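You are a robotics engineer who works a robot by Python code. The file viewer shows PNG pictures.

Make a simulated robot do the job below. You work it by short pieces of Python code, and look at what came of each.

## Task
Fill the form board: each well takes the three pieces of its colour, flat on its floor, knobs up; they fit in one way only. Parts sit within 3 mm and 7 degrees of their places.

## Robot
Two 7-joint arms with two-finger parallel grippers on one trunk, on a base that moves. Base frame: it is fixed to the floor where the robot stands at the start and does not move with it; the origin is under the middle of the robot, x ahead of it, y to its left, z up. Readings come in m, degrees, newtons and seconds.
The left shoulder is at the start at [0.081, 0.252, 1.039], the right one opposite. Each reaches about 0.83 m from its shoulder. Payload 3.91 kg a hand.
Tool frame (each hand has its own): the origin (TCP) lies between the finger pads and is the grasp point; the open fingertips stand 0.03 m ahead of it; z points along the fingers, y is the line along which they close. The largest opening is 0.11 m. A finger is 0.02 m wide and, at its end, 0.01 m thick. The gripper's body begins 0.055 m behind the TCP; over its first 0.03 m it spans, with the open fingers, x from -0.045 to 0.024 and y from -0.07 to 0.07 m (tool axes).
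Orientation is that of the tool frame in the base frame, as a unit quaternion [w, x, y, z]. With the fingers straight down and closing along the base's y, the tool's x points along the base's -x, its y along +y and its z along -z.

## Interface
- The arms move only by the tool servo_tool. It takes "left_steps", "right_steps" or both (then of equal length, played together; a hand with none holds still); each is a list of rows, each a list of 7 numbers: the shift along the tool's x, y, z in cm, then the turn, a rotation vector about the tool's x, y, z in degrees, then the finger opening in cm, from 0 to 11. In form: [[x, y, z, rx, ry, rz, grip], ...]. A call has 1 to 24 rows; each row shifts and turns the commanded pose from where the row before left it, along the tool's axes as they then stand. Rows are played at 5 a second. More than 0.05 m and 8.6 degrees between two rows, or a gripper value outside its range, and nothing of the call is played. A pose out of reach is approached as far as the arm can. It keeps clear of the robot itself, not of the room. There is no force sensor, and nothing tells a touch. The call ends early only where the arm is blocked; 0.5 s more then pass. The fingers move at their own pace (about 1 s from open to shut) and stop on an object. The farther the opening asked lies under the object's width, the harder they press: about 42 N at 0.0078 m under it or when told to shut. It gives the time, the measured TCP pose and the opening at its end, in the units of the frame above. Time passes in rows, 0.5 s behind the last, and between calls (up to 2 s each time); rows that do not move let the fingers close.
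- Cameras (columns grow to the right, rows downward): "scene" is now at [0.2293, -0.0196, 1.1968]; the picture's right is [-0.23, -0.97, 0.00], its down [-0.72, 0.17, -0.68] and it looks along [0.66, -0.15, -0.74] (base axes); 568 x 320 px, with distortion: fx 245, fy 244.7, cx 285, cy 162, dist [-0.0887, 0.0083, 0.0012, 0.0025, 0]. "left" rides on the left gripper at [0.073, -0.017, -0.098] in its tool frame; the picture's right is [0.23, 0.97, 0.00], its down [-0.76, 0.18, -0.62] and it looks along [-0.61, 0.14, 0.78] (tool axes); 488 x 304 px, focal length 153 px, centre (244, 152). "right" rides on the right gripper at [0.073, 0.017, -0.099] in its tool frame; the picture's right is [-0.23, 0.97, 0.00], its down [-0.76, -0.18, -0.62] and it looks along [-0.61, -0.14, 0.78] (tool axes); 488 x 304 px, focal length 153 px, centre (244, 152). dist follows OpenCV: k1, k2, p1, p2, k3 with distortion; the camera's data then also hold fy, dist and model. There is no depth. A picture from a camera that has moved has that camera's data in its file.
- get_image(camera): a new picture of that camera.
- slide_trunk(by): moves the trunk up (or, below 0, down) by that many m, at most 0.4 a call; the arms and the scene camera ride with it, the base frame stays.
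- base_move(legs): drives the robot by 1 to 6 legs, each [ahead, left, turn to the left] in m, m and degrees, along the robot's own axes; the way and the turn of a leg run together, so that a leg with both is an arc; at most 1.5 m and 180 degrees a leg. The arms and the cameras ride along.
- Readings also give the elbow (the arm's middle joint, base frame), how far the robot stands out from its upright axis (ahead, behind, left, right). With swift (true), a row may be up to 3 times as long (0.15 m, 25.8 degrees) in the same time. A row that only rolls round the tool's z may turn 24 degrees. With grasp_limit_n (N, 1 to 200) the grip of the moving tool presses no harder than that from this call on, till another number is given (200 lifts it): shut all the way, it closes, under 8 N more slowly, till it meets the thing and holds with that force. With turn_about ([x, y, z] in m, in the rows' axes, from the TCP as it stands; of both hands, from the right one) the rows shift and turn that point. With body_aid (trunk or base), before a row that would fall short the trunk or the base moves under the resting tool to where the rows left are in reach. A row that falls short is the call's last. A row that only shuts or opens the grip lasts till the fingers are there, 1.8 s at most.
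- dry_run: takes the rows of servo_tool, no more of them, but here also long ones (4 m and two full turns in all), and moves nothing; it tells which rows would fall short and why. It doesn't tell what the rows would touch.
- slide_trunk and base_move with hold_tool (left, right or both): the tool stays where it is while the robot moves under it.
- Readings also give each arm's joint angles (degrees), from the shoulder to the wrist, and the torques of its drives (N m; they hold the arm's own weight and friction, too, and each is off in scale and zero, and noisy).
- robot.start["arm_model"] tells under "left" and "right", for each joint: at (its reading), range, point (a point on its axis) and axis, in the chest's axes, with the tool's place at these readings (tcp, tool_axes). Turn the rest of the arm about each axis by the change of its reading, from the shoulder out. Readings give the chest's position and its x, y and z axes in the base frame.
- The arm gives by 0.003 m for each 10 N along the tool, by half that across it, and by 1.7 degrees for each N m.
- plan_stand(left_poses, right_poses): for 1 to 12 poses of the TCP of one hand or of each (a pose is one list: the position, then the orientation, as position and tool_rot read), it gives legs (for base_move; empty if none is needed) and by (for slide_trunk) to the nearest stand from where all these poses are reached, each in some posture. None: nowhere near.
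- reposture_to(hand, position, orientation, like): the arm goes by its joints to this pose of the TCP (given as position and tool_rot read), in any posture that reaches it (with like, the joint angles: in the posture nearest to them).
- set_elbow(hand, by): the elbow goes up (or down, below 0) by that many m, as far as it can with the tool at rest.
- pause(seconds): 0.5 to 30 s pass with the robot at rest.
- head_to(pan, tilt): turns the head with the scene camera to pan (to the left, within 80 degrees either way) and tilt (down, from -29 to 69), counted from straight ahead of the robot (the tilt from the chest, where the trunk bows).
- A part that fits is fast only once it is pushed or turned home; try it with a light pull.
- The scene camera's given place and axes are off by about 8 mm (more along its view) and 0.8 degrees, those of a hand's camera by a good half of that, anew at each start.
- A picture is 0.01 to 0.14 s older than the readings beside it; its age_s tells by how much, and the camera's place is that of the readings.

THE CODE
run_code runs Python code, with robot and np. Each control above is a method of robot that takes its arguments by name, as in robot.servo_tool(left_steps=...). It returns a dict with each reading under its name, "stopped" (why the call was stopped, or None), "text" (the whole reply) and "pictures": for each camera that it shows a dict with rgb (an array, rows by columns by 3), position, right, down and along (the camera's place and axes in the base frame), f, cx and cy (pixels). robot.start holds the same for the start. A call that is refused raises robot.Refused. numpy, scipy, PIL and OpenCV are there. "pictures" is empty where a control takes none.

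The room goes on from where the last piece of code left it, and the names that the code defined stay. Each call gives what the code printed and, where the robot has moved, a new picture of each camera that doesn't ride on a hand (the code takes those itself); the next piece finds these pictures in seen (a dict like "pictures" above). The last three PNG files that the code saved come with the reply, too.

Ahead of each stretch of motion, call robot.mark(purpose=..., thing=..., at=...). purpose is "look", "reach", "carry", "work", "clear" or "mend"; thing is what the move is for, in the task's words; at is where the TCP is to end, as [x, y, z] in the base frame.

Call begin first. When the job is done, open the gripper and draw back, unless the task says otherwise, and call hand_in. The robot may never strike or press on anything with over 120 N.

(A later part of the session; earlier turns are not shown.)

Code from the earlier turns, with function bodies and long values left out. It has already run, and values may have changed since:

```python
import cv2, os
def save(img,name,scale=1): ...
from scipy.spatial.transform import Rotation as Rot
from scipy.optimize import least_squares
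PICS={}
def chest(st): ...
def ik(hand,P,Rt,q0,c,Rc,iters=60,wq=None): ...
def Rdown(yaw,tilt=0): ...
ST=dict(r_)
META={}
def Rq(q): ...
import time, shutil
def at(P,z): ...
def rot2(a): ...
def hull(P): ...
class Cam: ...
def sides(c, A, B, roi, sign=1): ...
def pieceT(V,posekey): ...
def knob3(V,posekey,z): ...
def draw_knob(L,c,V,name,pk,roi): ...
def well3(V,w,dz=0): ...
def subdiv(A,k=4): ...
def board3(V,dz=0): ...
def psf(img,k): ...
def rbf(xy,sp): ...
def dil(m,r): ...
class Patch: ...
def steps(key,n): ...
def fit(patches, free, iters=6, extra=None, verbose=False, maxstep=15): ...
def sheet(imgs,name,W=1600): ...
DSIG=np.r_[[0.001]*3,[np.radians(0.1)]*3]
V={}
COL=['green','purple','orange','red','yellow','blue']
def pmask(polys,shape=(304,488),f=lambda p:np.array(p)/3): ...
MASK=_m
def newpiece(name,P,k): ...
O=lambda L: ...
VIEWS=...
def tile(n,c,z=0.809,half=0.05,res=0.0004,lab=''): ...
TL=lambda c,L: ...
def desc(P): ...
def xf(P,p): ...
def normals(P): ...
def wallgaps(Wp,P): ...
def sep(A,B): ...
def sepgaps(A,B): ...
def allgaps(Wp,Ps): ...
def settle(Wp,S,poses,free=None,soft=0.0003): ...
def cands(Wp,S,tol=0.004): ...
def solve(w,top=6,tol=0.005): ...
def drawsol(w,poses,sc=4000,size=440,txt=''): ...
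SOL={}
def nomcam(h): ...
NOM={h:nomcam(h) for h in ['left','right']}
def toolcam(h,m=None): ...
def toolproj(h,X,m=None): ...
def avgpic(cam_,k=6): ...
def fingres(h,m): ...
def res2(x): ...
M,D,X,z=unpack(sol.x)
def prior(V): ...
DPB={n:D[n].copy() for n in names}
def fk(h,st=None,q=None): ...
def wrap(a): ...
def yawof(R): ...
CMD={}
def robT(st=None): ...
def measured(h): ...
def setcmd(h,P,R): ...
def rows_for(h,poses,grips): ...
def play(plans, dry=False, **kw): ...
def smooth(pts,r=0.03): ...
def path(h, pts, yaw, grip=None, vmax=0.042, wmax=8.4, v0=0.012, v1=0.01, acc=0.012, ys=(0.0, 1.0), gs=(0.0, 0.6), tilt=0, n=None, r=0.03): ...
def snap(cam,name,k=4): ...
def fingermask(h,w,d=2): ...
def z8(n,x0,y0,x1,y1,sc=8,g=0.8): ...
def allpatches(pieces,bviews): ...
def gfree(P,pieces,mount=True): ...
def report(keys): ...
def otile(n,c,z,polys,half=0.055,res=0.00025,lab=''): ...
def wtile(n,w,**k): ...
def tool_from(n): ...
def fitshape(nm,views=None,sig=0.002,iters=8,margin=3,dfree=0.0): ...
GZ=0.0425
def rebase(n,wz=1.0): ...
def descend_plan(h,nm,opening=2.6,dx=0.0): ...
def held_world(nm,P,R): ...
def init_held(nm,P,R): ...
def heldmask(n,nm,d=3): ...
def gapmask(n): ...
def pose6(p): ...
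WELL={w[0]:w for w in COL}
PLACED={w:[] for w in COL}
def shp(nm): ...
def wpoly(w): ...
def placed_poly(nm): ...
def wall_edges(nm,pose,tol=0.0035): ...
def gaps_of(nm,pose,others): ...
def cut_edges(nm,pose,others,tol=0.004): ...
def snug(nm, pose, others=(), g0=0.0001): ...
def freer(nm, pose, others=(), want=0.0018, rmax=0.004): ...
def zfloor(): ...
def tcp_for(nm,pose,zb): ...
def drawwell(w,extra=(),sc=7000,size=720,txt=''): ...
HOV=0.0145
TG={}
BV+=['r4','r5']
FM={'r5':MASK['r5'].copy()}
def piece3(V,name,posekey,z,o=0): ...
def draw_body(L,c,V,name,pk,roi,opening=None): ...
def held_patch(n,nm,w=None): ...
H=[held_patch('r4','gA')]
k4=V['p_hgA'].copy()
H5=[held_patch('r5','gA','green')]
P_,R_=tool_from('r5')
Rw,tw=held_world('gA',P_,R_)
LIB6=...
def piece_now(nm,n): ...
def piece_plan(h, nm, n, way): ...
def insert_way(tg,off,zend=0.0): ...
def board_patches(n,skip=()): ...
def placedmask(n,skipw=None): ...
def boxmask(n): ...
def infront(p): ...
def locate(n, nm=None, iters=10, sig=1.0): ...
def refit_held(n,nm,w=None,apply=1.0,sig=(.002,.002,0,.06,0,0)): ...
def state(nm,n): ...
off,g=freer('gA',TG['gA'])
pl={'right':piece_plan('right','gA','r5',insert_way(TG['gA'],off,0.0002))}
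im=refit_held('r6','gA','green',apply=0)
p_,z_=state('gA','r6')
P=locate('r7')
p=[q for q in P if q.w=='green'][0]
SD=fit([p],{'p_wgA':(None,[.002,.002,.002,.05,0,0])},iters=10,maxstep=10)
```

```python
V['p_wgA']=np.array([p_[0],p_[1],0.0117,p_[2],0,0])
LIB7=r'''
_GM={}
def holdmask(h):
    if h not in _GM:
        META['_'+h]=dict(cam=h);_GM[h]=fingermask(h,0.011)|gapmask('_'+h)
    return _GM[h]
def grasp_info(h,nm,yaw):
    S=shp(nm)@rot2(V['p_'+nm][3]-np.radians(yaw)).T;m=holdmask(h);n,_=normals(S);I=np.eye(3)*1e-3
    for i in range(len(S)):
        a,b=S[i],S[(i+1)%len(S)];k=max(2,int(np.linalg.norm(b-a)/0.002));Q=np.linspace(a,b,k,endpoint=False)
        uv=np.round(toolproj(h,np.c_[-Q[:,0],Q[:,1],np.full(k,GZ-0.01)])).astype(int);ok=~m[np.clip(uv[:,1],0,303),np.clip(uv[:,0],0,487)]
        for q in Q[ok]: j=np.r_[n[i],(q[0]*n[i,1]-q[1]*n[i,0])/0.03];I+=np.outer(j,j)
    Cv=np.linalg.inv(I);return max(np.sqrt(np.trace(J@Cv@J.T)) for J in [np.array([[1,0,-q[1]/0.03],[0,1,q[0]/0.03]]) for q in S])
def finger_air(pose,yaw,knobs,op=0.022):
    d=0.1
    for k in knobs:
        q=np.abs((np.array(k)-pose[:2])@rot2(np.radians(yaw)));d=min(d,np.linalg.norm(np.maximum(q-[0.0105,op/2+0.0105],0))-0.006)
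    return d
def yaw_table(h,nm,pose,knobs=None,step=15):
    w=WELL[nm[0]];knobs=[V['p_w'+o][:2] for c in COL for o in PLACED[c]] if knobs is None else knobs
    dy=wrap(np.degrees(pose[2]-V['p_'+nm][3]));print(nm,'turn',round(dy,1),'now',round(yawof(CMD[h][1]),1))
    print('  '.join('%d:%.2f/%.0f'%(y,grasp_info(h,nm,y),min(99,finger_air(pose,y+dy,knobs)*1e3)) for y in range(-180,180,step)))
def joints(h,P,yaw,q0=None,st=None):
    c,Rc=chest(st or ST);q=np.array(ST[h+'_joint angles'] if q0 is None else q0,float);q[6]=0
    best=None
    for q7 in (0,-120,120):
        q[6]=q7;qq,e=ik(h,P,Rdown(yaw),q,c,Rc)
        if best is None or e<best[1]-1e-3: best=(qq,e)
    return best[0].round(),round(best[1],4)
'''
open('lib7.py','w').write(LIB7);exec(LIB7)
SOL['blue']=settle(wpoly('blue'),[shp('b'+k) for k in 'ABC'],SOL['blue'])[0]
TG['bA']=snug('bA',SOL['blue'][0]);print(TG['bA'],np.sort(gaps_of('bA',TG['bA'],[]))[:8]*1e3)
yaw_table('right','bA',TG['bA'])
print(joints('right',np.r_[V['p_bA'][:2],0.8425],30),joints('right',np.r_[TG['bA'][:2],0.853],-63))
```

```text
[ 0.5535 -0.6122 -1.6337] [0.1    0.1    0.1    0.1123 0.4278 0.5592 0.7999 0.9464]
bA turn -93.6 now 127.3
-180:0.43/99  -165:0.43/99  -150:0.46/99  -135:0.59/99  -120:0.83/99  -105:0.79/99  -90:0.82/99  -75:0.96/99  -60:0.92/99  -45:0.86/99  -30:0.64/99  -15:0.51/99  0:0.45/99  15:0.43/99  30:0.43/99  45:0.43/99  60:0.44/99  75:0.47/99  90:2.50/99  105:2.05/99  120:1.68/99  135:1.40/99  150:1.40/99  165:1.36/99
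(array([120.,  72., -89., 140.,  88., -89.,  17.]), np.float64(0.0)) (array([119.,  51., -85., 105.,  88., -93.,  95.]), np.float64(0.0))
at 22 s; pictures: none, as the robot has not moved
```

```python
LIB8=r'''
def reach_plan(h,nm,dyaw,zc=0.915,zh=0.882,grip=3.6,via=()):
    P0=CMD[h][0];T_=np.r_[V['p_'+nm][:2],zh];pts=[]
    if P0[2]<zc-0.01: pts.append(np.r_[P0[:2],zc])
    pts+=list(via)+[np.r_[T_[:2],max(zc,zh+0.02)],T_]
    return path(h,pts,dyaw,grip=grip,ys=(0.03 if P0[2]<0.87 else 0,0.0),gs=(0.25,),r=0.025,v1=0.014)
def carry_plan(h,nm,dyaw=None,zc=0.905,off=(0,0),via=(),lift=True):
    Ph,yh=tcp_for(nm,TG[nm]+np.r_[off,0],zfloor()+HOV);P0=CMD[h][0];dy=wrap(yh-yawof(CMD[h][1]))
    if dyaw is not None: dy=dyaw+wrap(dy-dyaw)
    pts=([np.r_[P0[:2],zc]] if lift else [])+list(via)+[np.r_[Ph[:2],max(zc,0.915)],Ph]
    return path(h,pts,dy,ys=(0.02 if lift else 0,0.028),r=0.022)
def run(pl,**kw):
    n=max(len(p[0]) for p in pl.values())
    if n>24:
        a={h:(p[0][:24],p[1][:24]) for h,p in pl.items()};b={h:(p[0][24:],p[1][24:]) for h,p in pl.items() if len(p[0])>24}
        run(a,**kw);return run(b,**kw)
    t=play(pl,dry=True)
    if t!='every row is in reach': raise RuntimeError(t)
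    print(n,'rows');return play(pl,**kw)
LOOSE=[w[0]+k for w in COL for k in 'ABC']
def look_piece(n,nm,others=(),shape=True,board=False):
    # camera pose and the piece (and its neighbours) from a hand picture
    MASK[n]=MASK[n]|boxmask(n);FM[n]=MASK[n].copy()
    P=[p for p in [Patch(n,'piece',items=[(o,'p_'+o)]) for o in [nm]+list(others)] if infront(p)]
    B=[p for p in board_patches(n) if infront(p)] if board else []
    for p in B: p.mask=placedmask(n,p.w)
    SD=fit(P+B,{'d_'+n:(DPB[n],DSIG)},iters=10,maxstep=12)
    print(n,'d',pose6(V['d_'+n]-DPB[n]),'rms',[round(float(p.rms),1) for p in P+B if p.ok])
    for p in P:
        if p.ok and n not in VIEWS[p.items[0][0]]: VIEWS[p.items[0][0]].append(n)
    return P
def refine(nms,iters=5,dsig=0.75,extra_p=()):
    P=[Patch(n,'piece',items=[(o,'p_'+o)]) for o in nms for n in VIEWS[o]]+list(extra_p);fr={}
    for o in nms: fr['s_'+o]=(None,0.002);fr['p_'+o]=(None,[.002,.002,0,0,0,0])
    for n in {p.n for p in P}:
        if n not in BV: fr['d_'+n]=(DPB[n],DSIG*dsig)
    fit(P,fr,iters=iters,maxstep=10)
    for o in nms: print(o,desc(V['s_'+o]),V['p_'+o][:2])
    return P
'''
open('lib8.py','w').write(LIB8);exec(LIB8);LOOSE.remove('gA')
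rebase('r7',wz=0.5)
robot.mark(purpose="reach",thing="blue piece",at=[float(v) for v in np.r_[V['p_bA'][:2],0.8417]])
run({'right':reach_plan('right','bA',45-yawof(CMD['right'][1]))})
snap('right','r8');save(PICS['r8']['rgb'],'b.png',3);snap('scene','s4')
P=look_piece('r8','bA',['yA'],board=True);sheet([p.view(5) for p in P if p.ok],'v.png')
```

```text
rebase right [-0.54  0.02  1.61] rot [ 0.34 -0.14 -0.01]
13 rows
right at [ 0.3906 -0.5717  0.882 ] err mm [-1.6  2.1  0. ] deg [ 0.09 -0.21 -0.33] w 0.0359 q [122.  71. -82. 140.  95. -94.   3.]
r8 d [ 0.44 -0.99 -0.53  0.02 -0.04  0.06] rms [3.0, 4.1, 5.6, 5.0]
at 25 s; pictures: scene, b.png, v.png
```

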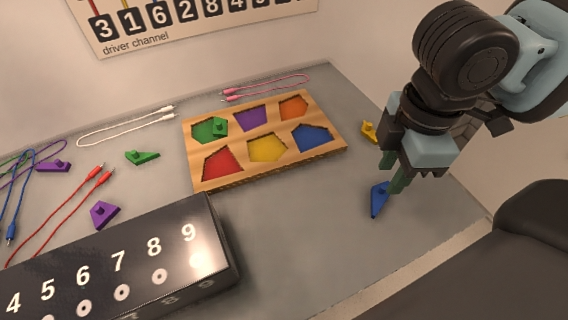

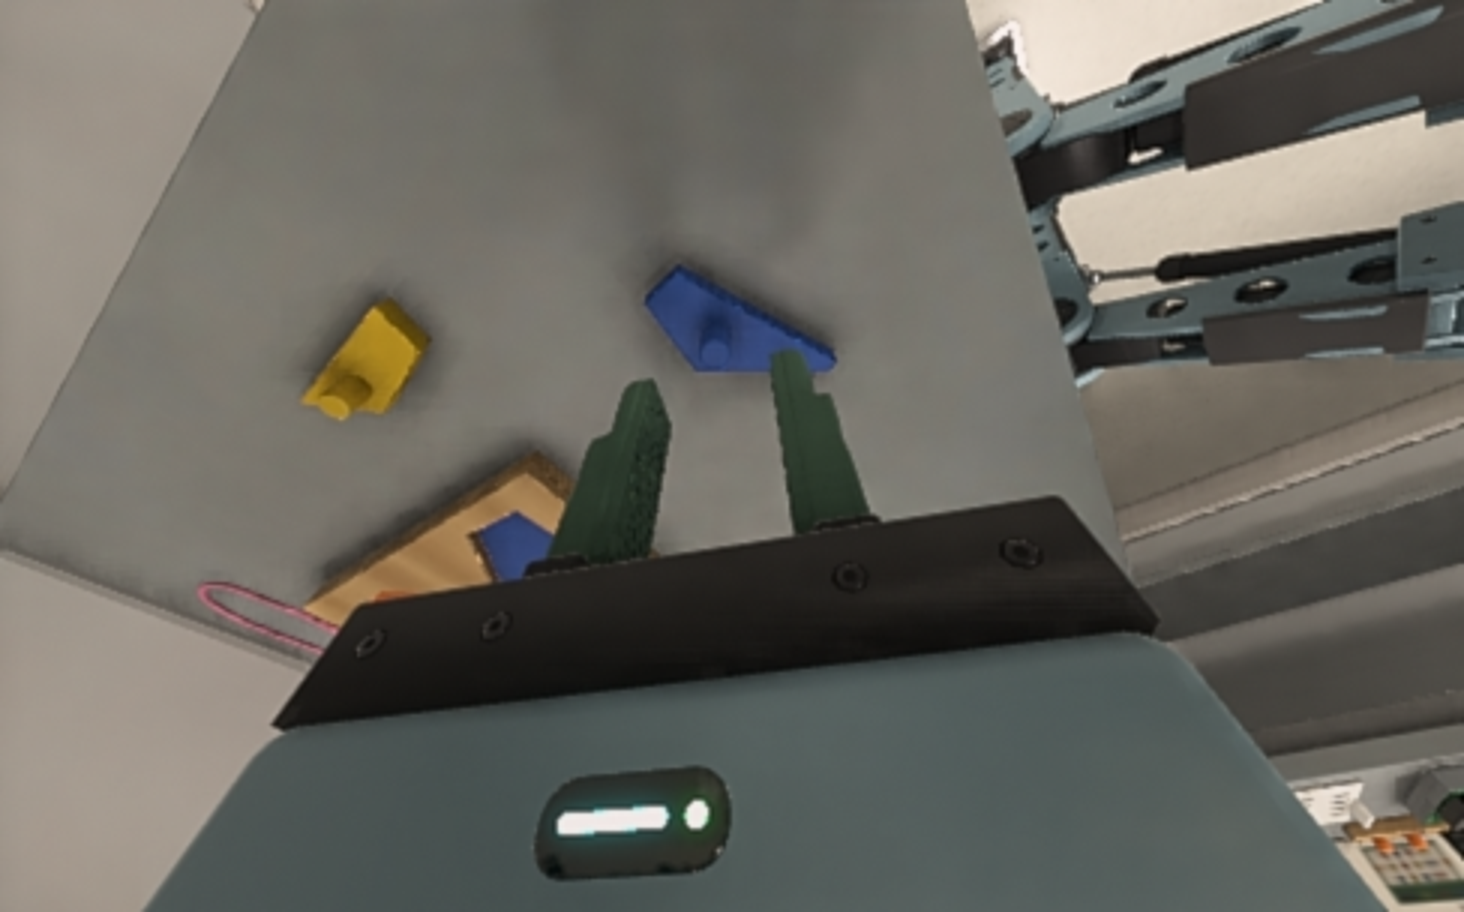

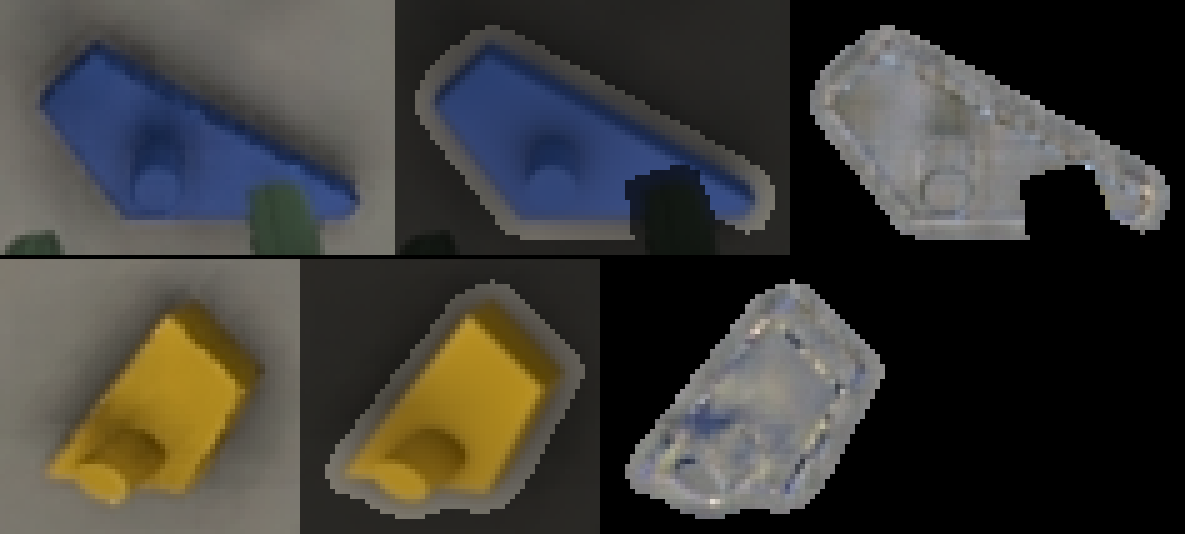

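```python
LIB9=r'''
def grasp(h,nm,n_h,n_g,others=(),board=False,opening=2.6):
    rebase(n_h,wz=0.6)
    play({h:descend_plan(h,nm,opening)},grasp_limit_n=20)
    snap(h,n_g);FM[n_g]=MASK[n_g]|gapmask(n_g)|boxmask(n_g);MASK[n_g]=FM[n_g]
    # start from the hover picture's pose plus the commanded step
    Pp=tool_from(n_h)[0]+META[n_g]['cmd'][h][0]-CMD0[h] if False else None
    init_held(nm,*tool_from(n_g));hm=heldmask(n_g,nm,5)
    P=[p for p in [Patch(n_g,'piece',items=[(o,'p_'+o)],mask=hm) for o in others] if infront(p)]
    B=[p for p in board_patches(n_g) if infront(p)] if board else []
    for p in B: p.mask=placedmask(n_g,p.w)|hm
    if P+B: fit(P+B,{'d_'+n_g:(DPB[n_g],DSIG*0.75)},iters=10,maxstep=10)
    P_,R_=tool_from(n_g);print('at grip: tcp-cmd',((P_-CMD[h][0])*1e3).round(2),'seen',[(p.kind,round(float(p.rms),1)) for p in P+B if p.ok])
    init_held(nm,P_,R_);V['p_h'+nm][:2]=0
    if not any(p.ok for p in P+B): V['p_h'+nm][2]*=0.5
    im=refit_held(n_g,nm,sig=(.003,.003,0,.1,0,0));refit_held(n_g,nm);LOOSE.remove(nm);return im
'''
open('lib9.py','w').write(LIB9);exec(LIB9)
P=refine(['bA','yA'],iters=3)
im=grasp('right','bA','r8','r9',['yA'],board=True)
sheet([im,z8('r9',170,60,320,170,6)],'v.png')
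```

```text
bA <90> 73.1 <110> 17.0 <98> 34.7 <122> 55.7 <120> 4.8  A=1594 [ 0.3922 -0.5738]
yA <48> 35.6 <124> 41.1 <110> 20.9 <78> 68.7  A=1311 [ 0.4912 -0.6918]
rebase right [-0.85  1.5  -0.59] rot [ 0.09 -0.27 -0.28]
right at [ 0.3933 -0.5743  0.8427] err mm [ 1.1 -0.5  1. ] deg [ 0.09 -0.21 -0.05] w 0.0108 q [121.  72. -89. 140.  88. -90.   2.]
at grip: tcp-cmd [ 0.48 -0.27  0.04] seen [('piece', 4.4), ('board', 5.3)]
held [  0.     0.    -0.03 -44.65   0.     0.  ] -> [ -0.31   0.01  -0.03 -44.79   0.     0.  ] sd [0.11 0.09 0.   0.15 0.   0.  ] rms 2.8
held [ -0.31   0.01  -0.03 -44.79   0.     0.  ] -> [ -0.33   0.01  -0.03 -44.82   0.     0.  ] sd [0.11 0.09 0.   0.15 0.   0.  ] rms 2.8
at 28 s; pictures: scene, v.png
```

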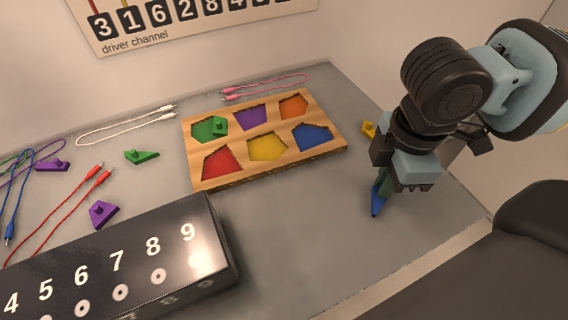

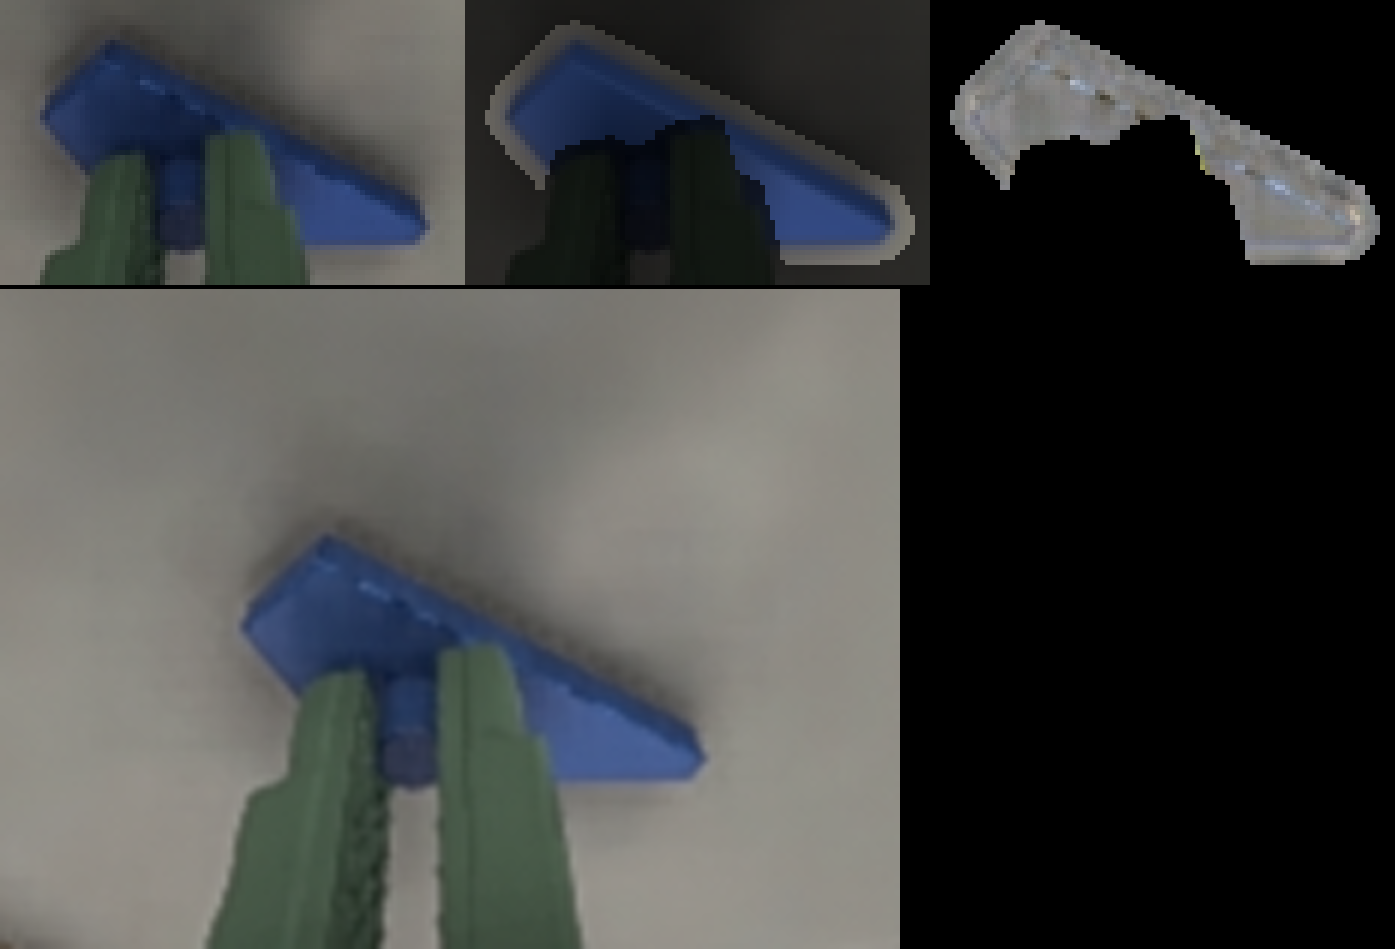

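```python
ZF=0.0115
def zfloor(): return V['zt'][0]+ZF
HOV=0.014
TG['bA']=snug('bA',TG['bA']);off,g=freer('bA',TG['bA']);print(TG['bA'],np.sort(gaps_of('bA',TG['bA'],[]))[:8]*1e3,off,g)
rebase('r9',wz=0.5)
robot.mark(purpose="carry",thing="blue piece",at=[float(v) for v in tcp_for('bA',TG['bA'],zfloor())[0]])
run({'right':carry_plan('right','bA',off=off)})
snap('right','r10');P=locate('r10','bA');im=refit_held('r10','bA','blue',apply=0);state('bA','r10');sheet([im],'v.png');save(PICS['r10']['rgb'],'b.png',3)
```

```text
[ 0.5536 -0.612  -1.6346] [0.1    0.1    0.1    0.3094 0.3588 0.3929 0.6493 1.1729] [0. 0.] 9.999999996213038e-05
rebase right [ 0.48 -0.27  0.04] rot [ 0.07 -0.17 -0.06]
14 rows
right at [ 0.5547 -0.6117  0.8705] err mm [0.9 0.5 3.3] deg [ 0.16 -0.2   0.17] w 0.0107 q [124.  51. -88. 105.  91. -92.  81.]
r10 d [-0.71 -1.86 -4.63  0.9   0.14  0.16] sd [0.04 0.09 0.05 0.03 0.01 0.01] rms [np.float64(15.4), np.float64(8.5), np.float64(3.8), np.float64(22.7), np.float64(8.9), np.float64(5.7), np.float64(5.2)]
held [ -0.33   0.01  -0.03 -44.82   0.     0.  ] -> [ -0.33  -0.13  -0.03 -44.89   0.     0.  ] sd [0.09 0.07 0.   0.13 0.   0.  ] rms 5.4
bA from target mm [0.2  1.28] deg 0.4 above floor 11.28 tilt [-0.02 -1.03] gaps [-0.07  0.1   0.18  0.44  1.07] tcp-cmd [ 0.19  0.52 -2.73]
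at 31 s; pictures: scene, v.png, b.png
```

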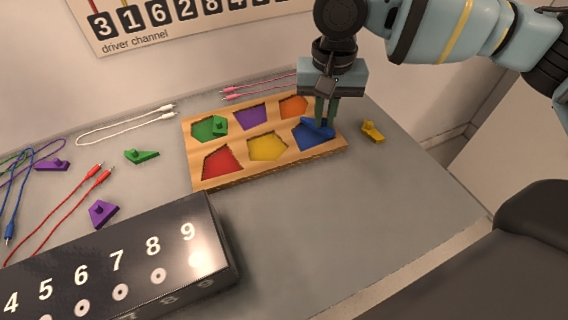

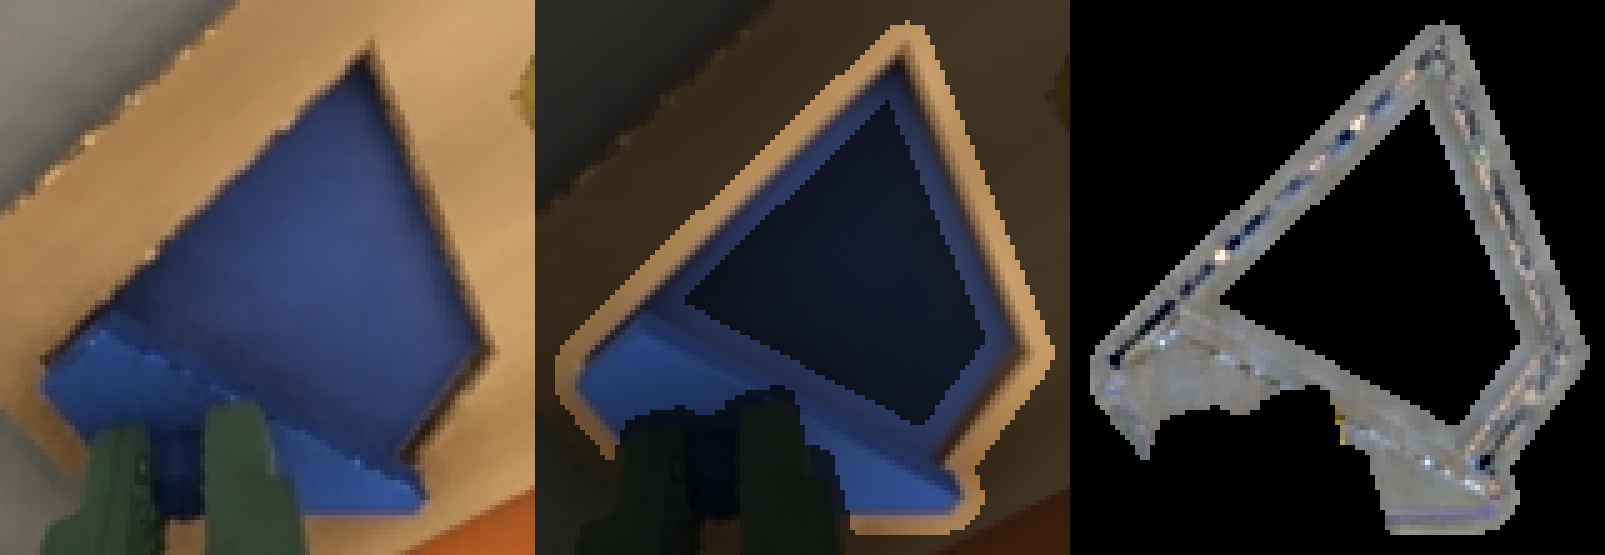

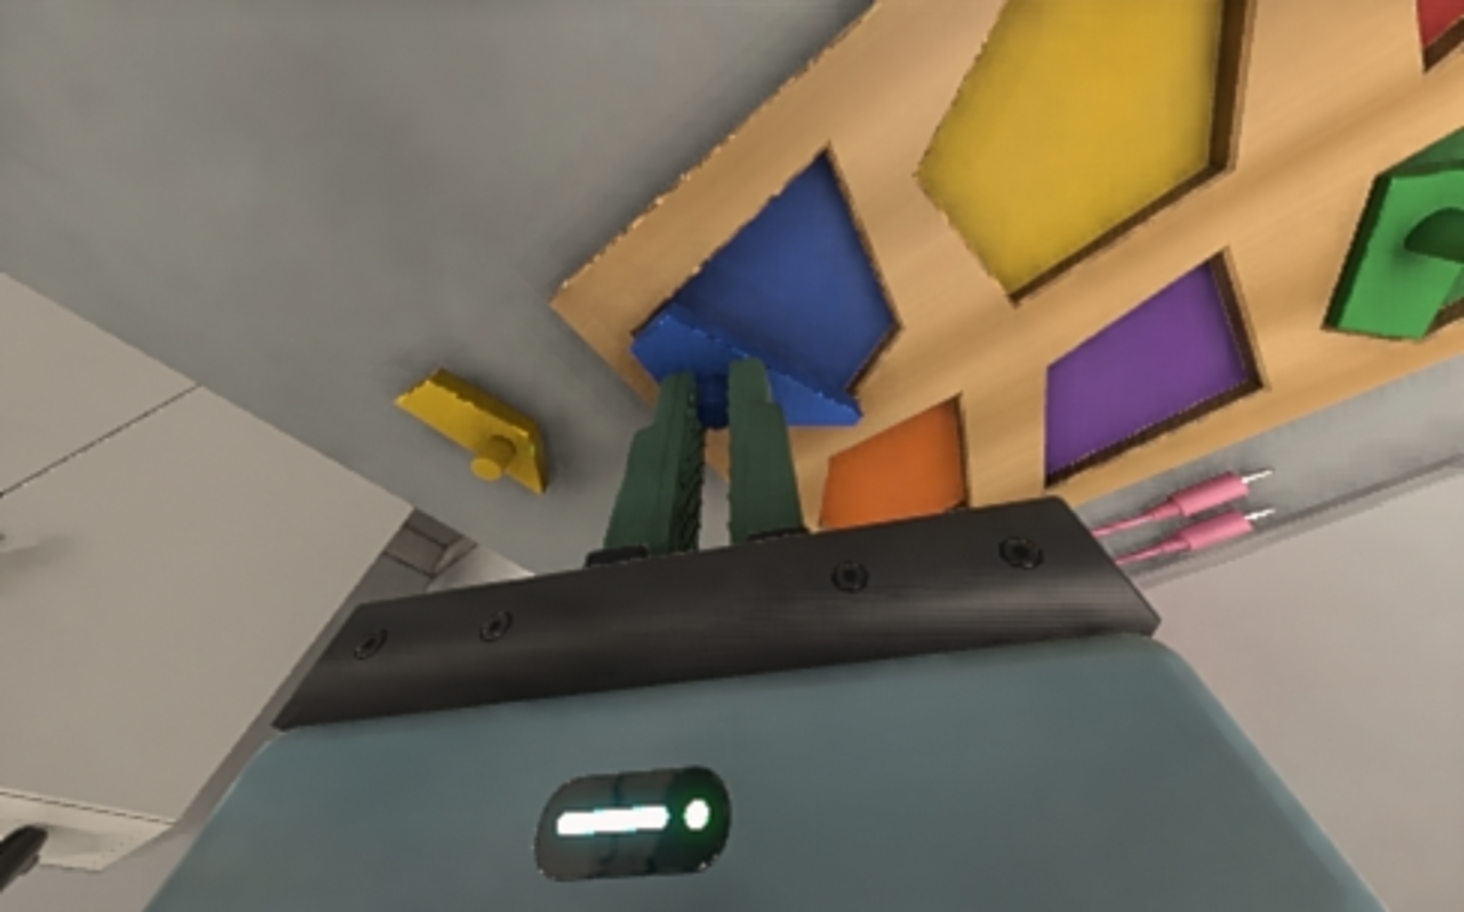

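```python
LIB=open('lib.py').read()
LIB=LIB.replace("def psf(img,k):\n","BLUR=[0.0]\ndef psf(img,k):\n    if BLUR[0]: return cv2.GaussianBlur(img,(0,0),float(np.hypot(k[0],BLUR[0])))\n")
LIB=LIB.replace("def psfc(img,k): return cv2.GaussianBlur(img,(9,9),abs(k[2]))","def psfc(img,k): return cv2.GaussianBlur(img,(0,0),float(np.hypot(k[2],BLUR[0]))) if BLUR[0] else cv2.GaussianBlur(img,(9,9),abs(k[2]))")
LIB=LIB.replace("s.y=PICS[s.n].get('f32',img)[y0:y1,x0:x1][sel].astype(float)@YC.T;","""src=PICS[s.n].get('f32',img)[y0:y1,x0:x1].astype(np.float32)
        if BLUR[0]: src=cv2.GaussianBlur(src,(0,0),BLUR[0])
        v=np.c_[(xy+[x0,y0]-c.K[:2,2])/c.K[0,0],np.ones(len(xy))]@c.R.T;dz=np.maximum(-v[:,2],0.05);hh=c.pos[2]-0.815
        s.wa=np.minimum(1,(hh/dz/c.K[0,0])**2/dz/0.0009**2)**1.5 if (s.items or s.kind!='piece') else np.ones(len(xy))
        s.y=src[sel].astype(float)@YC.T;""")
LIB=LIB.replace("w=np.repeat(p.wp,3)*p.wt/SIG**2","w=np.repeat(p.wp*p.wa,3)*p.wt*WT[0]/SIG**2").replace("SIG=14.0","SIG=14.0;WT=[1.0]")
LIB=LIB.replace("s.cost=np.sum(81*3*np.log1p((e/9)**2))","s.cost=np.sum(81*3*s.wa*np.log1p((e/9)**2))")
LIB=LIB.replace("if s.n in MASK: sel&=~MASK[s.n][y0:y1,x0:x1]","if s.n in MASK: sel&=~(dil(MASK[s.n][y0:y1,x0:x1],2) if BLUR[0] else MASK[s.n][y0:y1,x0:x1])")
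LIB=LIB.replace("sel=dil(fg,s.margin)","sel=dil(fg,s.margin+(2 if BLUR[0] else 0))").replace("s.margin+(0 if k==('wood',) else 1))","s.margin+(0 if k==('wood',) else 1)+(2 if BLUR[0] else 0))")
LIB+='''
def fit2(P,fr,iters=8,coarse=4,wt=0.3,**k):
    try:
        WT[0]=wt
        if coarse: BLUR[0]=1.6;fit(P,fr_fix(fr),iters=coarse,maxstep=25,**k)
        BLUR[0]=0.0;return fit(P,fr_fix(fr),iters=iters,maxstep=10,**k)
    finally: BLUR[0]=0.0;WT[0]=1.0
def fr_fix(fr):
    for k,(m,s_) in list(fr.items()):
        if m is None: fr[k]=(V[k].copy(),s_)
    return fr
'''
open('lib.py','w').write(LIB);exec(LIB)
L6=open('lib6.py').read().replace("SD=fit(P,{'d_'+n:(DPB[n],DSIG*sig)},iters=iters,maxstep=10)","SD=fit2(P,{'d_'+n:(DPB[n],DSIG*sig)},iters=iters,coarse=coarse)").replace("def locate(n,nm=None,iters=10,sig=1.0):","def locate(n,nm=None,iters=7,sig=0.8,coarse=4):").replace("[round(p.rms,1) for p in P if p.ok]","[(p.w or 'b')[0]+'%.1f'%p.rms for p in P if p.ok]")
open('lib6.py','w').write(L6);exec(L6)
L8=open('lib8.py').read().replace("SD=fit(P+B,{'d_'+n:(DPB[n],DSIG)},iters=10,maxstep=12)","SD=fit2(P+B,{'d_'+n:(DPB[n],DSIG*0.8)})").replace("LOOSE=[w[0]+k for w in COL for k in 'ABC']","")
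open('lib8.py','w').write(L8);exec(L8)
L9=open('lib9.py').read().replace("fit(P+B,{'d_'+n_g:(DPB[n_g],DSIG*0.75)},iters=10,maxstep=10)","fit2(P+B,{'d_'+n_g:(DPB[n_g],DSIG*0.75)})");open('lib9.py','w').write(L9);exec(L9)
V['d_r10']=DPB['r10'].copy();P=locate('r10','bA');state('bA','r10')
sheet([p.view(3) for p in P if p.ok and p.kind!='board'],'v.png',W=1700)
```

```text
r10 d [-0.4   0.54 -4.67  0.    0.26  0.05] sd [0.06 0.15 0.08 0.04 0.02 0.02] rms ['g6.2', 'p4.6', 'o3.5', 'r4.1', 'y5.1', 'b5.8', 'b4.9']
bA from target mm [0.08 1.39] deg 0.3 above floor 12.22 tilt [ 0.1  -0.13] gaps [-0.24 -0.04  0.27  0.54  1.24] tcp-cmd [ 0.16  1.29 -1.78]
at 31 s; pictures: v.png
```

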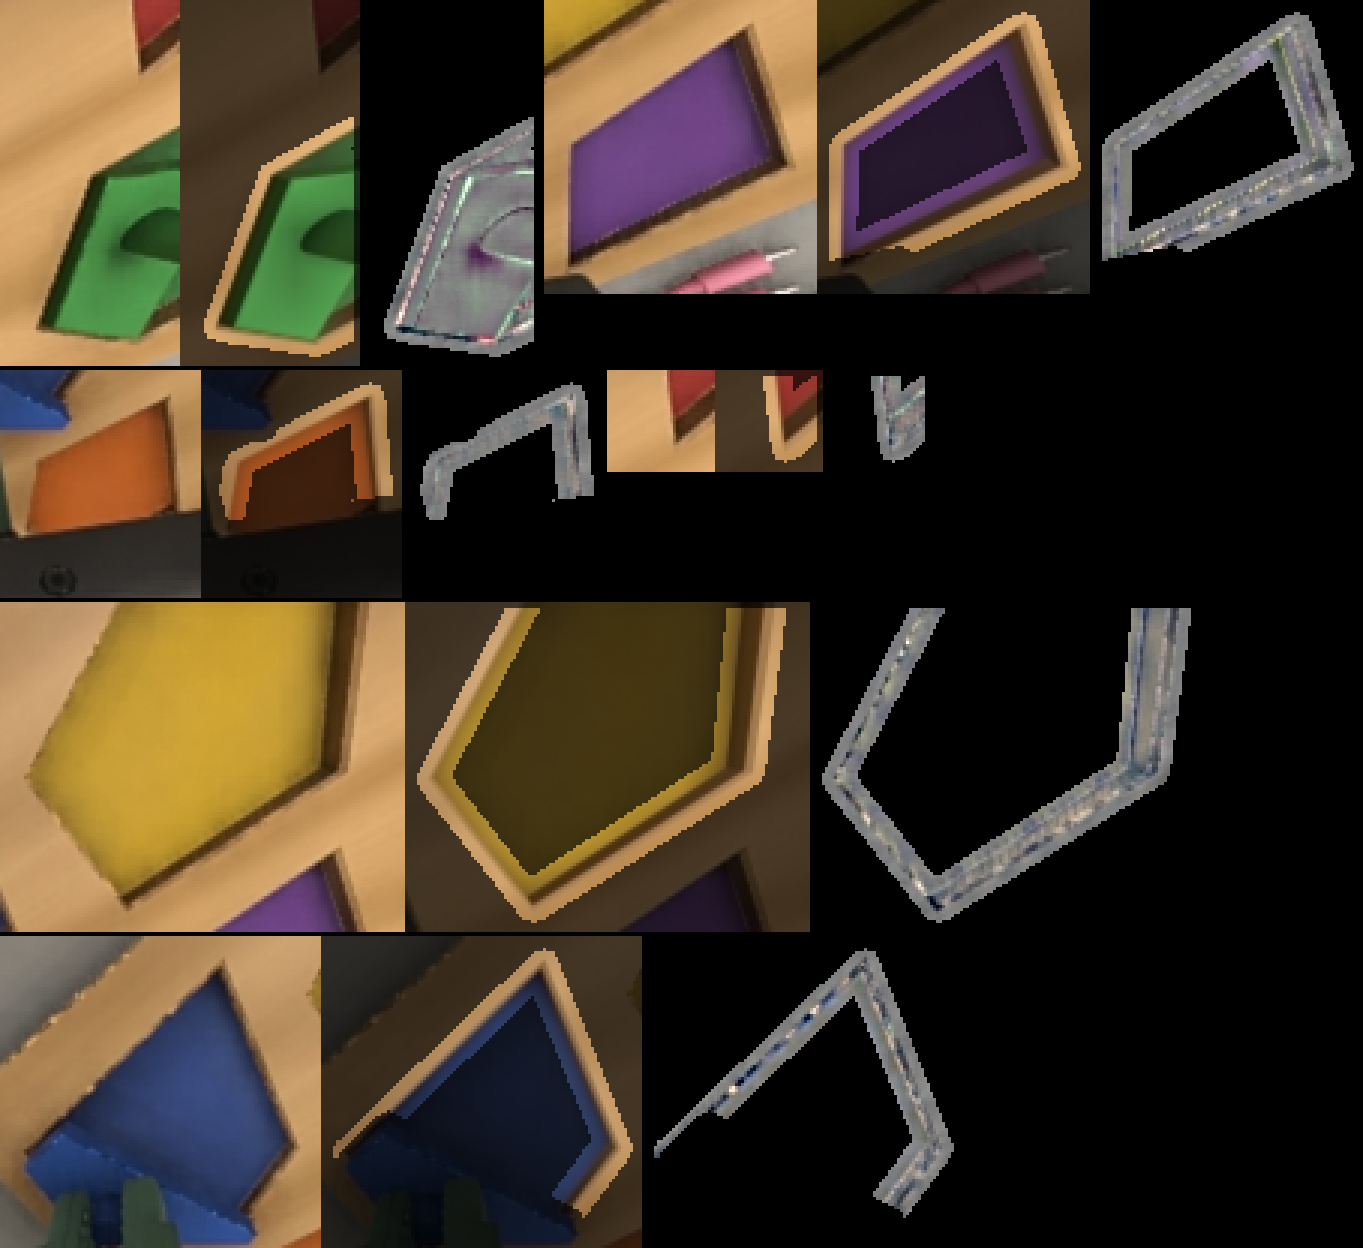

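```python
for n in ['r2','r3','r4','r5','r6','r7','r8','r9','r10']:
    s_=META[n]['st'];t,Rn=NOM['right'];R_=Rq(s_['right_tool_rot']);cm=META[n]['cmd']['right'][0]
    print(n,'tcp',((s_['right_position']-cm)*1e3).round(1),'cam',((PICS[n]['position']-R_@t-cm)*1e3).round(1),'fk',((fk('right',s_)[0]-cm)*1e3).round(1),'vis',((tool_from(n)[0]-cm)*1e3).round(1),'chest',s_['chest position'],s_['robot x, y, heading'],s_['left_position'])
r=robot.get_image(camera='right');print(r['pictures']['right']['position'],PICS['r10']['position'],np.abs(r['pictures']['right']['rgb']-PICS['r10']['f32']).mean())
```

```text
r2 tcp [ 0.3 -0.6  0.7] cam [ 0.2 -0.2 -2.3] fk [ 0.6 -0.5  0.1] vis [ 0.6 -1.2 -1.6] chest [0.2289, -0.2026, 1.0489] [0.165, -0.1798, -21.9] [0.6354, -0.3236, 1.0877]
r3 tcp [ 0.9 -1.4  0.7] cam [ 1.  -1.2 -0.4] fk [ 1.3 -1.7  0.6] vis [ 0.7 -1.  -0.9] chest [0.2286, -0.2033, 1.0504] [0.165, -0.1798, -21.9] [0.7534, -0.0756, 1.0103]
r4 tcp [0.2 1.6 0.2] cam [-0.9  0.8 -0.6] fk [0.6 0.4 1.4] vis [-0.2  0.3 -0.3] chest [0.2286, -0.2033, 1.0504] [0.165, -0.1798, -21.9] [0.7532, -0.0758, 1.0103]
r5 tcp [-1.   1.   1.9] cam [-0.8  1.1  1.1] fk [-0.2  0.6  2.3] vis [-0.4  0.1  0.6] chest [0.2277, -0.2024, 1.0554] [0.165, -0.1798, -21.9] [0.7532, -0.0758, 1.0103]
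r6 tcp [-1.5  0.5  2.1] cam [-0.1  0.4  2.2] fk [0.  0.9 4.3] vis [-0.5  0.4  1.8] chest [0.2276, -0.2021, 1.0555] [0.165, -0.1798, -21.9] [0.7531, -0.0756, 1.0103]
r7 tcp [-1.6  0.5  1.8] cam [-0.1  0.3  2. ] fk [-0.3  0.8  3.2] vis [-0.5  0.   1.6] chest [0.2276, -0.2023, 1.0554] [0.165, -0.1798, -21.9] [0.7531, -0.0757, 1.0103]
r8 tcp [-1.6  2.1  0. ] cam [-1.3  2.6 -0.6] fk [-0.7  2.5 -0.6] vis [-0.8  1.5 -0.6] chest [0.2277, -0.202, 1.0528] [0.1651, -0.1798, -21.9] [0.7534, -0.0758, 1.0102]
r9 tcp [ 1.1 -0.5  1. ] cam [0.7 0.5 0.3] fk [0.6 0.7 0.6] vis [ 0.5 -0.3  0. ] chest [0.2279, -0.2021, 1.0509] [0.165, -0.1798, -21.9] [0.7532, -0.0758, 1.0103]
r10 tcp [0.9 0.5 3.3] cam [0.9 1.  2.7] fk [0.7 0.  3. ] vis [ 0.2  1.3 -1.8] chest [0.2277, -0.2031, 1.0569] [0.1651, -0.1798, -21.9] [0.7545, -0.0755, 1.0124]
[ 0.5189 -0.5455  0.9685] [ 0.5189 -0.5455  0.9685] 1.0348607
at 31 s; pictures: none, as the robot has not moved
```

```python
snap('left','l3');snap('scene','s5')
print(PICS['l3']['position'],PICS['l2']['position'],PICS['s5']['position'],PICS['s4']['position'],PICS['s3']['position'])
for n in ['l3','l2']:
    P=[Patch(n,'piece',items=[(o,'p_'+o)]) for o in ['gB','pA','oA','rA','oB']]+[Patch(n,'board'),Patch(n,'well','red')]
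    fit2(P,{'d_'+n:(DPB[n],DSIG*2)});print(n,pose6(V['d_'+n]),Cam(n,V).pos,[round(float(p.rms),1) for p in P if p.ok])
for n in ['s4','s5']:
    MASK[n]=boxmask(n)
    P=[Patch(n,'piece',items=[(o,'p_'+o)]) for o in ['gB','pA']+(['yA'] if n=='s5' else [])]+[Patch(n,'well',w) for w in ['red','yellow','purple']]
    fit2(P,{'d_'+n:(DPB[n],DSIG*2)});print(n,pose6(V['d_'+n]),Cam(n,V).pos,[round(float(p.rms),1) for p in P if p.ok])
print(Cam('s3',V).pos)
p=Patch('r10','piece',items=[('yA','p_yA')]);p.setup(V);print('yA rms',p.rms)
keep=V['p_yA'].copy();fit2([p],{'p_yA':(None,[.005,.005,.005,0,0,0])});print(pose6(V['p_yA']-keep),p.rms);V['p_yA']=keep
```

```text
[ 0.6781 -0.0642  1.1099] [ 0.6795 -0.0636  1.1089] [ 0.3578 -0.2917  1.197 ] [ 0.3582 -0.2918  1.1944] [ 0.3583 -0.2905  1.1902]
l3 [ 0.46 -0.65 -2.07  0.12  0.13  0.14] [ 0.6768 -0.0636  1.1171] [4.5, 3.8, 4.5, 3.8, 4.6, 8.1, 5.9]
l2 [-0.48 -0.74 -0.5  -0.03 -0.07 -0.05] [ 0.6773 -0.0631  1.1177] [4.1, 3.8, 5.1, 4.2, 5.0, 7.3, 6.3]
s4 [-0.72 -0.68 -1.06  0.04 -0.1   0.  ] [ 0.3602 -0.3028  1.1749] [4.3, 4.1, 5.7, 5.3, 4.3]
s5 [ 1.03 -0.51 -6.67  0.08  0.04 -0.05] [ 0.3615 -0.3025  1.1719] [4.4, 4.7, 3.8, 5.7, 5.5, 4.6]
[ 0.3611 -0.3016  1.1716]
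yA rms 4.870134389697928
[ 0.29 -0.59 -0.92  0.    0.    0.  ] 4.512635200388686
at 31 s; pictures: none, as the robot has not moved
```

```python
DS={}
def dsig(n): return DS.get(n,np.r_[0.001,0.001,0.002,[np.radians(0.09)]*3])
BV=['s3','l1','r2','r3','l2','r4','r5','r8','r10']
VIEWS['yA']=['s3','r2','r3','r8','r10'];VIEWS['bA']=['s3','r2','r3','r4','r8'];VIEWS['gA']=['s3','r2','r3']
INWELL={n:[] for n in ['s3','l1','r1','r2','r3','l2','r4','r5']}
for n in ['r8','r9','r10']: INWELL[n]=['gA']
def wellpatches(n):
    its=INWELL[n];P=[Patch(n,'well',w,items=[(o,'p_w'+o) for o in its if o[0]==w[0]]) for w in COL]+[Patch(n,'board')]
    P=[p for p in P if infront(p)];keep={w:PLACED[w] for w in COL}
    for w in COL: PLACED[w]=[o for o in its if o[0]==w[0]]
    for p in P: p.mask=placedmask(n,p.w)
    PLACED.update(keep);return P
def globalfit(views,pcs,iters=3,placed=(),glob=True,shape_only=()):
    P=sum([wellpatches(n) for n in views],[])+[Patch(n,'piece',items=[(o,'p_'+o)]) for o in pcs for n in VIEWS[o]]
    fr={'w_'+w:(None,0.002) for w in COL};fr['br']=(None,[.003,.003,.02,.003,.003])
    if glob:
        fr.update({'bd':(None,0.002),'pk':(None,0.001),'zt':(None,0.01),'ch':(None,[0.0003,0.0002,0])})
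        for c in {META[p.n]['cam'] for p in P}: fr['m_'+c]=(None,0.1)
    for o in pcs: fr['s_'+o]=(None,0.002);fr['p_'+o]=(None,[.002,.002,0,0,0,0])
    for o in placed: fr['p_w'+o]=(None,[.001,.001,0.001,.03,0,0])
    for n in {p.n for p in P}: fr['d_'+n]=(DPB[n],dsig(n))
    global SD
    SD=fit2(P,fr,iters=iters,coarse=0,wt=0.5,extra=prior if glob else None,verbose=True);return P
t0=time.time();P=globalfit(BV,['bA','yA','gA','gB','pA'],iters=5,placed=['gA']);print(time.time()-t0)
report(['zt','bd','ch','pk','m_right','d_r5','d_r10']);print(pose6(V['p_wgA']),pose6(SD['p_wgA']))
for w in COL: print(w,desc(V['w_'+w]))
for nm in ['bA','yA','gA','gB','pA']: print(nm,desc(V['s_'+nm]))
def ptile(n,nm,pk=None,**k):
    pk=pk or 'p_'+nm;A=piece3(V,nm,pk,0.0096);return otile(n,(A.max(0)+A.min(0))[:2]/2,A[0,2],[(A,(255,255,255))],lab=nm,**k)
sheet([wtile(n,'blue',res=0.0002,half=0.05) for n in ['r10','r5','r3']]+[ptile(n,'bA',res=0.0002,half=0.05) for n in ['r8','r3','r4']],'v.png')
```

```text
0 19434.8 9.24
1 19142.3 6.09
2 19115.8 6.33
3 19110.7 5.82
4 19109.8 6.41
72.9235782623291
zt [0.7988] [0.0002]
bd [0.0181 0.0073] [0.0001 0.0001]
ch [0.0013 0.0006 0.0001] [0.     0.0001 0.    ]
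pk [0.0105 0.0152 0.0057] [0.0001 0.0001 0.    ]
m_right [ 3.72 -1.04 -0.82 -0.1   0.28  0.03] [0.13 0.13 0.16 0.03 0.03 0.03]
d_r5 [ 0.42 -1.57 -0.81  0.08  0.18 -0.15] [0.13 0.19 0.18 0.05 0.04 0.03]
d_r10 [-0.71  0.62 -4.31  0.01  0.18 -0.05] [0.18 0.17 0.14 0.04 0.03 0.03]
[ 714.65 -473.12   11.14  104.51    0.      0.  ] [0.26 0.14 0.18 0.26 0.   0.  ]
green <142> 35.7 <118> 51.7 <105> 48.2 <122> 39.0 <123> 49.0 <110> 36.2  A=4799
purple <88> 54.0 <115> 65.1 <72> 79.0 <86> 68.5  A=4293
orange <77> 53.7 <125> 40.2 <139> 44.3 <83> 58.6 <116> 65.6  A=4374
red <76> 76.7 <76> 76.2 <79> 50.0 <129> 54.1  A=3880
yellow <104> 46.5 <124> 42.4 <110> 55.5 <99> 58.2 <103> 55.7  A=4546
blue <80> 78.4 <98> 34.7 <123> 56.7 <116> 33.0 <123> 59.8  A=4463
bA <93> 72.6 <110> 17.1 <99> 34.5 <122> 55.6 <116> 4.9  A=1592
yA <48> 35.3 <124> 41.0 <111> 20.8 <77> 68.9  A=1299
gA <122> 31.7 <61> 54.2 <105> 31.6 <71> 47.3  A=1459
gB <67> 11.8 <141> 34.5 <118> 49.9 <33> 76.4  A=1178
pA <71> 49.0 <75> 45.5 <99> 23.2 <115> 44.0  A=1541
at 31 s; pictures: v.png
```

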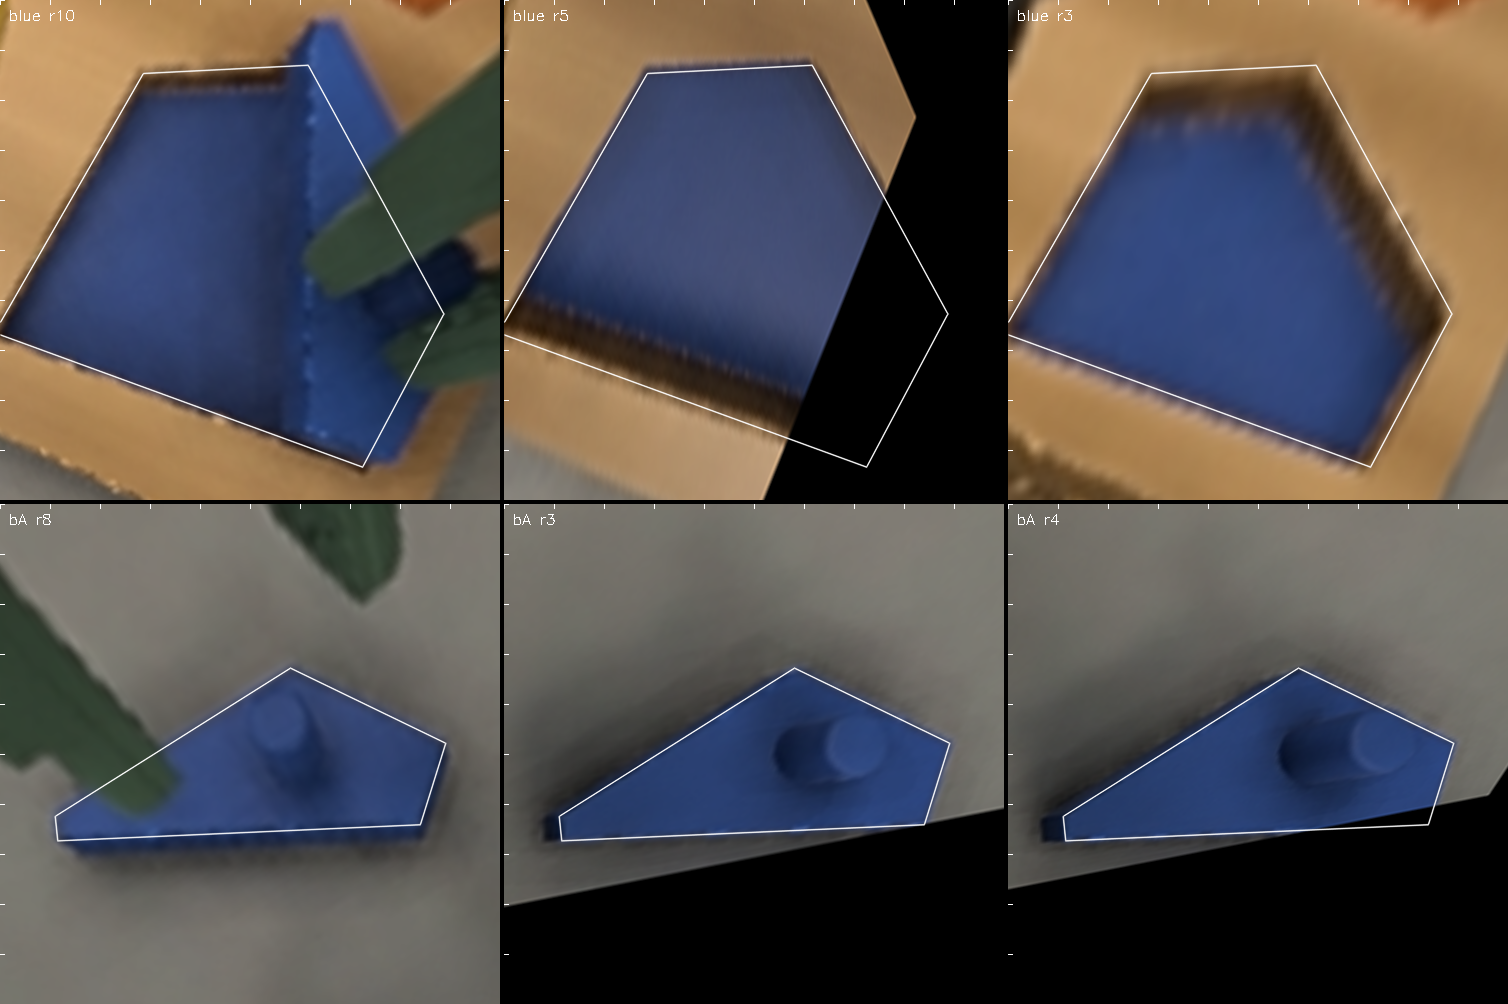

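```python
LIB=open('lib.py').read()
LIB=LIB.replace("        if its: s.keys+=['pk']\n        for a,b in its: s.keys+=['s_'+a,b]","        if its and kind=='piece': s.keys+=['pk']\n        for a,b in its: s.keys+=(['s_'+a] if kind=='piece' else [])+[b]")
open('lib.py','w').write(LIB);exec(LIB)
refine(['gA'],iters=5)
def evenfit(nm,pose):
    E=wall_edges(nm,pose,0.005);Wp=wpoly(WELL[nm[0]])
    def r(x):
        G=wallgaps(Wp,xf(shp(nm),x[:3]));return np.r_[np.concatenate([(np.array([G[i,k],G[j,k]])-x[3])*np.sqrt(L/0.03) for i,j,k,L in E])*1e3,(x[3]-0.0008)*30]
    s_=least_squares(r,np.r_[pose,0.0008],x_scale=[1e-3,1e-3,0.03,1e-3]);G=wallgaps(Wp,xf(shp(nm),s_.x[:3]))
    print(nm,'g=%.2f'%(s_.x[3]*1e3),[(round(L*1e3),round(G[i,k]*1e3,2),round(G[j,k]*1e3,2)) for i,j,k,L in [(i,j,k,float(L)) for i,j,k,L in E]]);return s_.x[:3]
np.set_printoptions(legacy='1.25')
pb=evenfit('bA',TG['bA']);evenfit('gB',SOL['green'][1]);evenfit('oB',SOL['orange'][1])
for p in cands(wpoly('yellow'),shp('yA'),0.002):
    if len(wall_edges('yA',p))>=3: py=evenfit('yA',p);break
TG['bA']=snug('bA',pb);print(TG['bA']-pb,np.sort(gaps_of('bA',TG['bA'],[]))[:8]*1e3)
print(settle(wpoly('blue'),[shp('bA')],[pb],soft=0.0001))
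```

```text
gA <123> 31.6 <61> 53.6 <105> 31.6 <71> 46.6  A=1434 [ 0.4458 -0.4512]
bA g=0.47 [(17, 0.42, 0.28), (34, 0.91, 0.27), (56, 0.17, 0.58), (5, 1.0, 0.98)]
gB g=1.41 [(12, 1.45, 1.36), (34, 1.45, 1.36), (50, 1.38, 1.43)]
oB g=0.51 [(64, 0.55, 0.48), (8, 0.94, 0.09), (32, 0.34, 0.69)]
yA g=1.05 [(35, 1.08, 1.02), (41, 1.01, 1.1), (21, 1.14, 0.97)]
[ 0.     -0.0001 -0.0074] [0.1    0.1    0.1    0.2705 0.535  0.8818 0.9379 0.9935]
(array([[ 0.5587, -0.6026, -1.2077]]), 0.0022450694270940152)
at 31 s; pictures: none, as the robot has not moved
```

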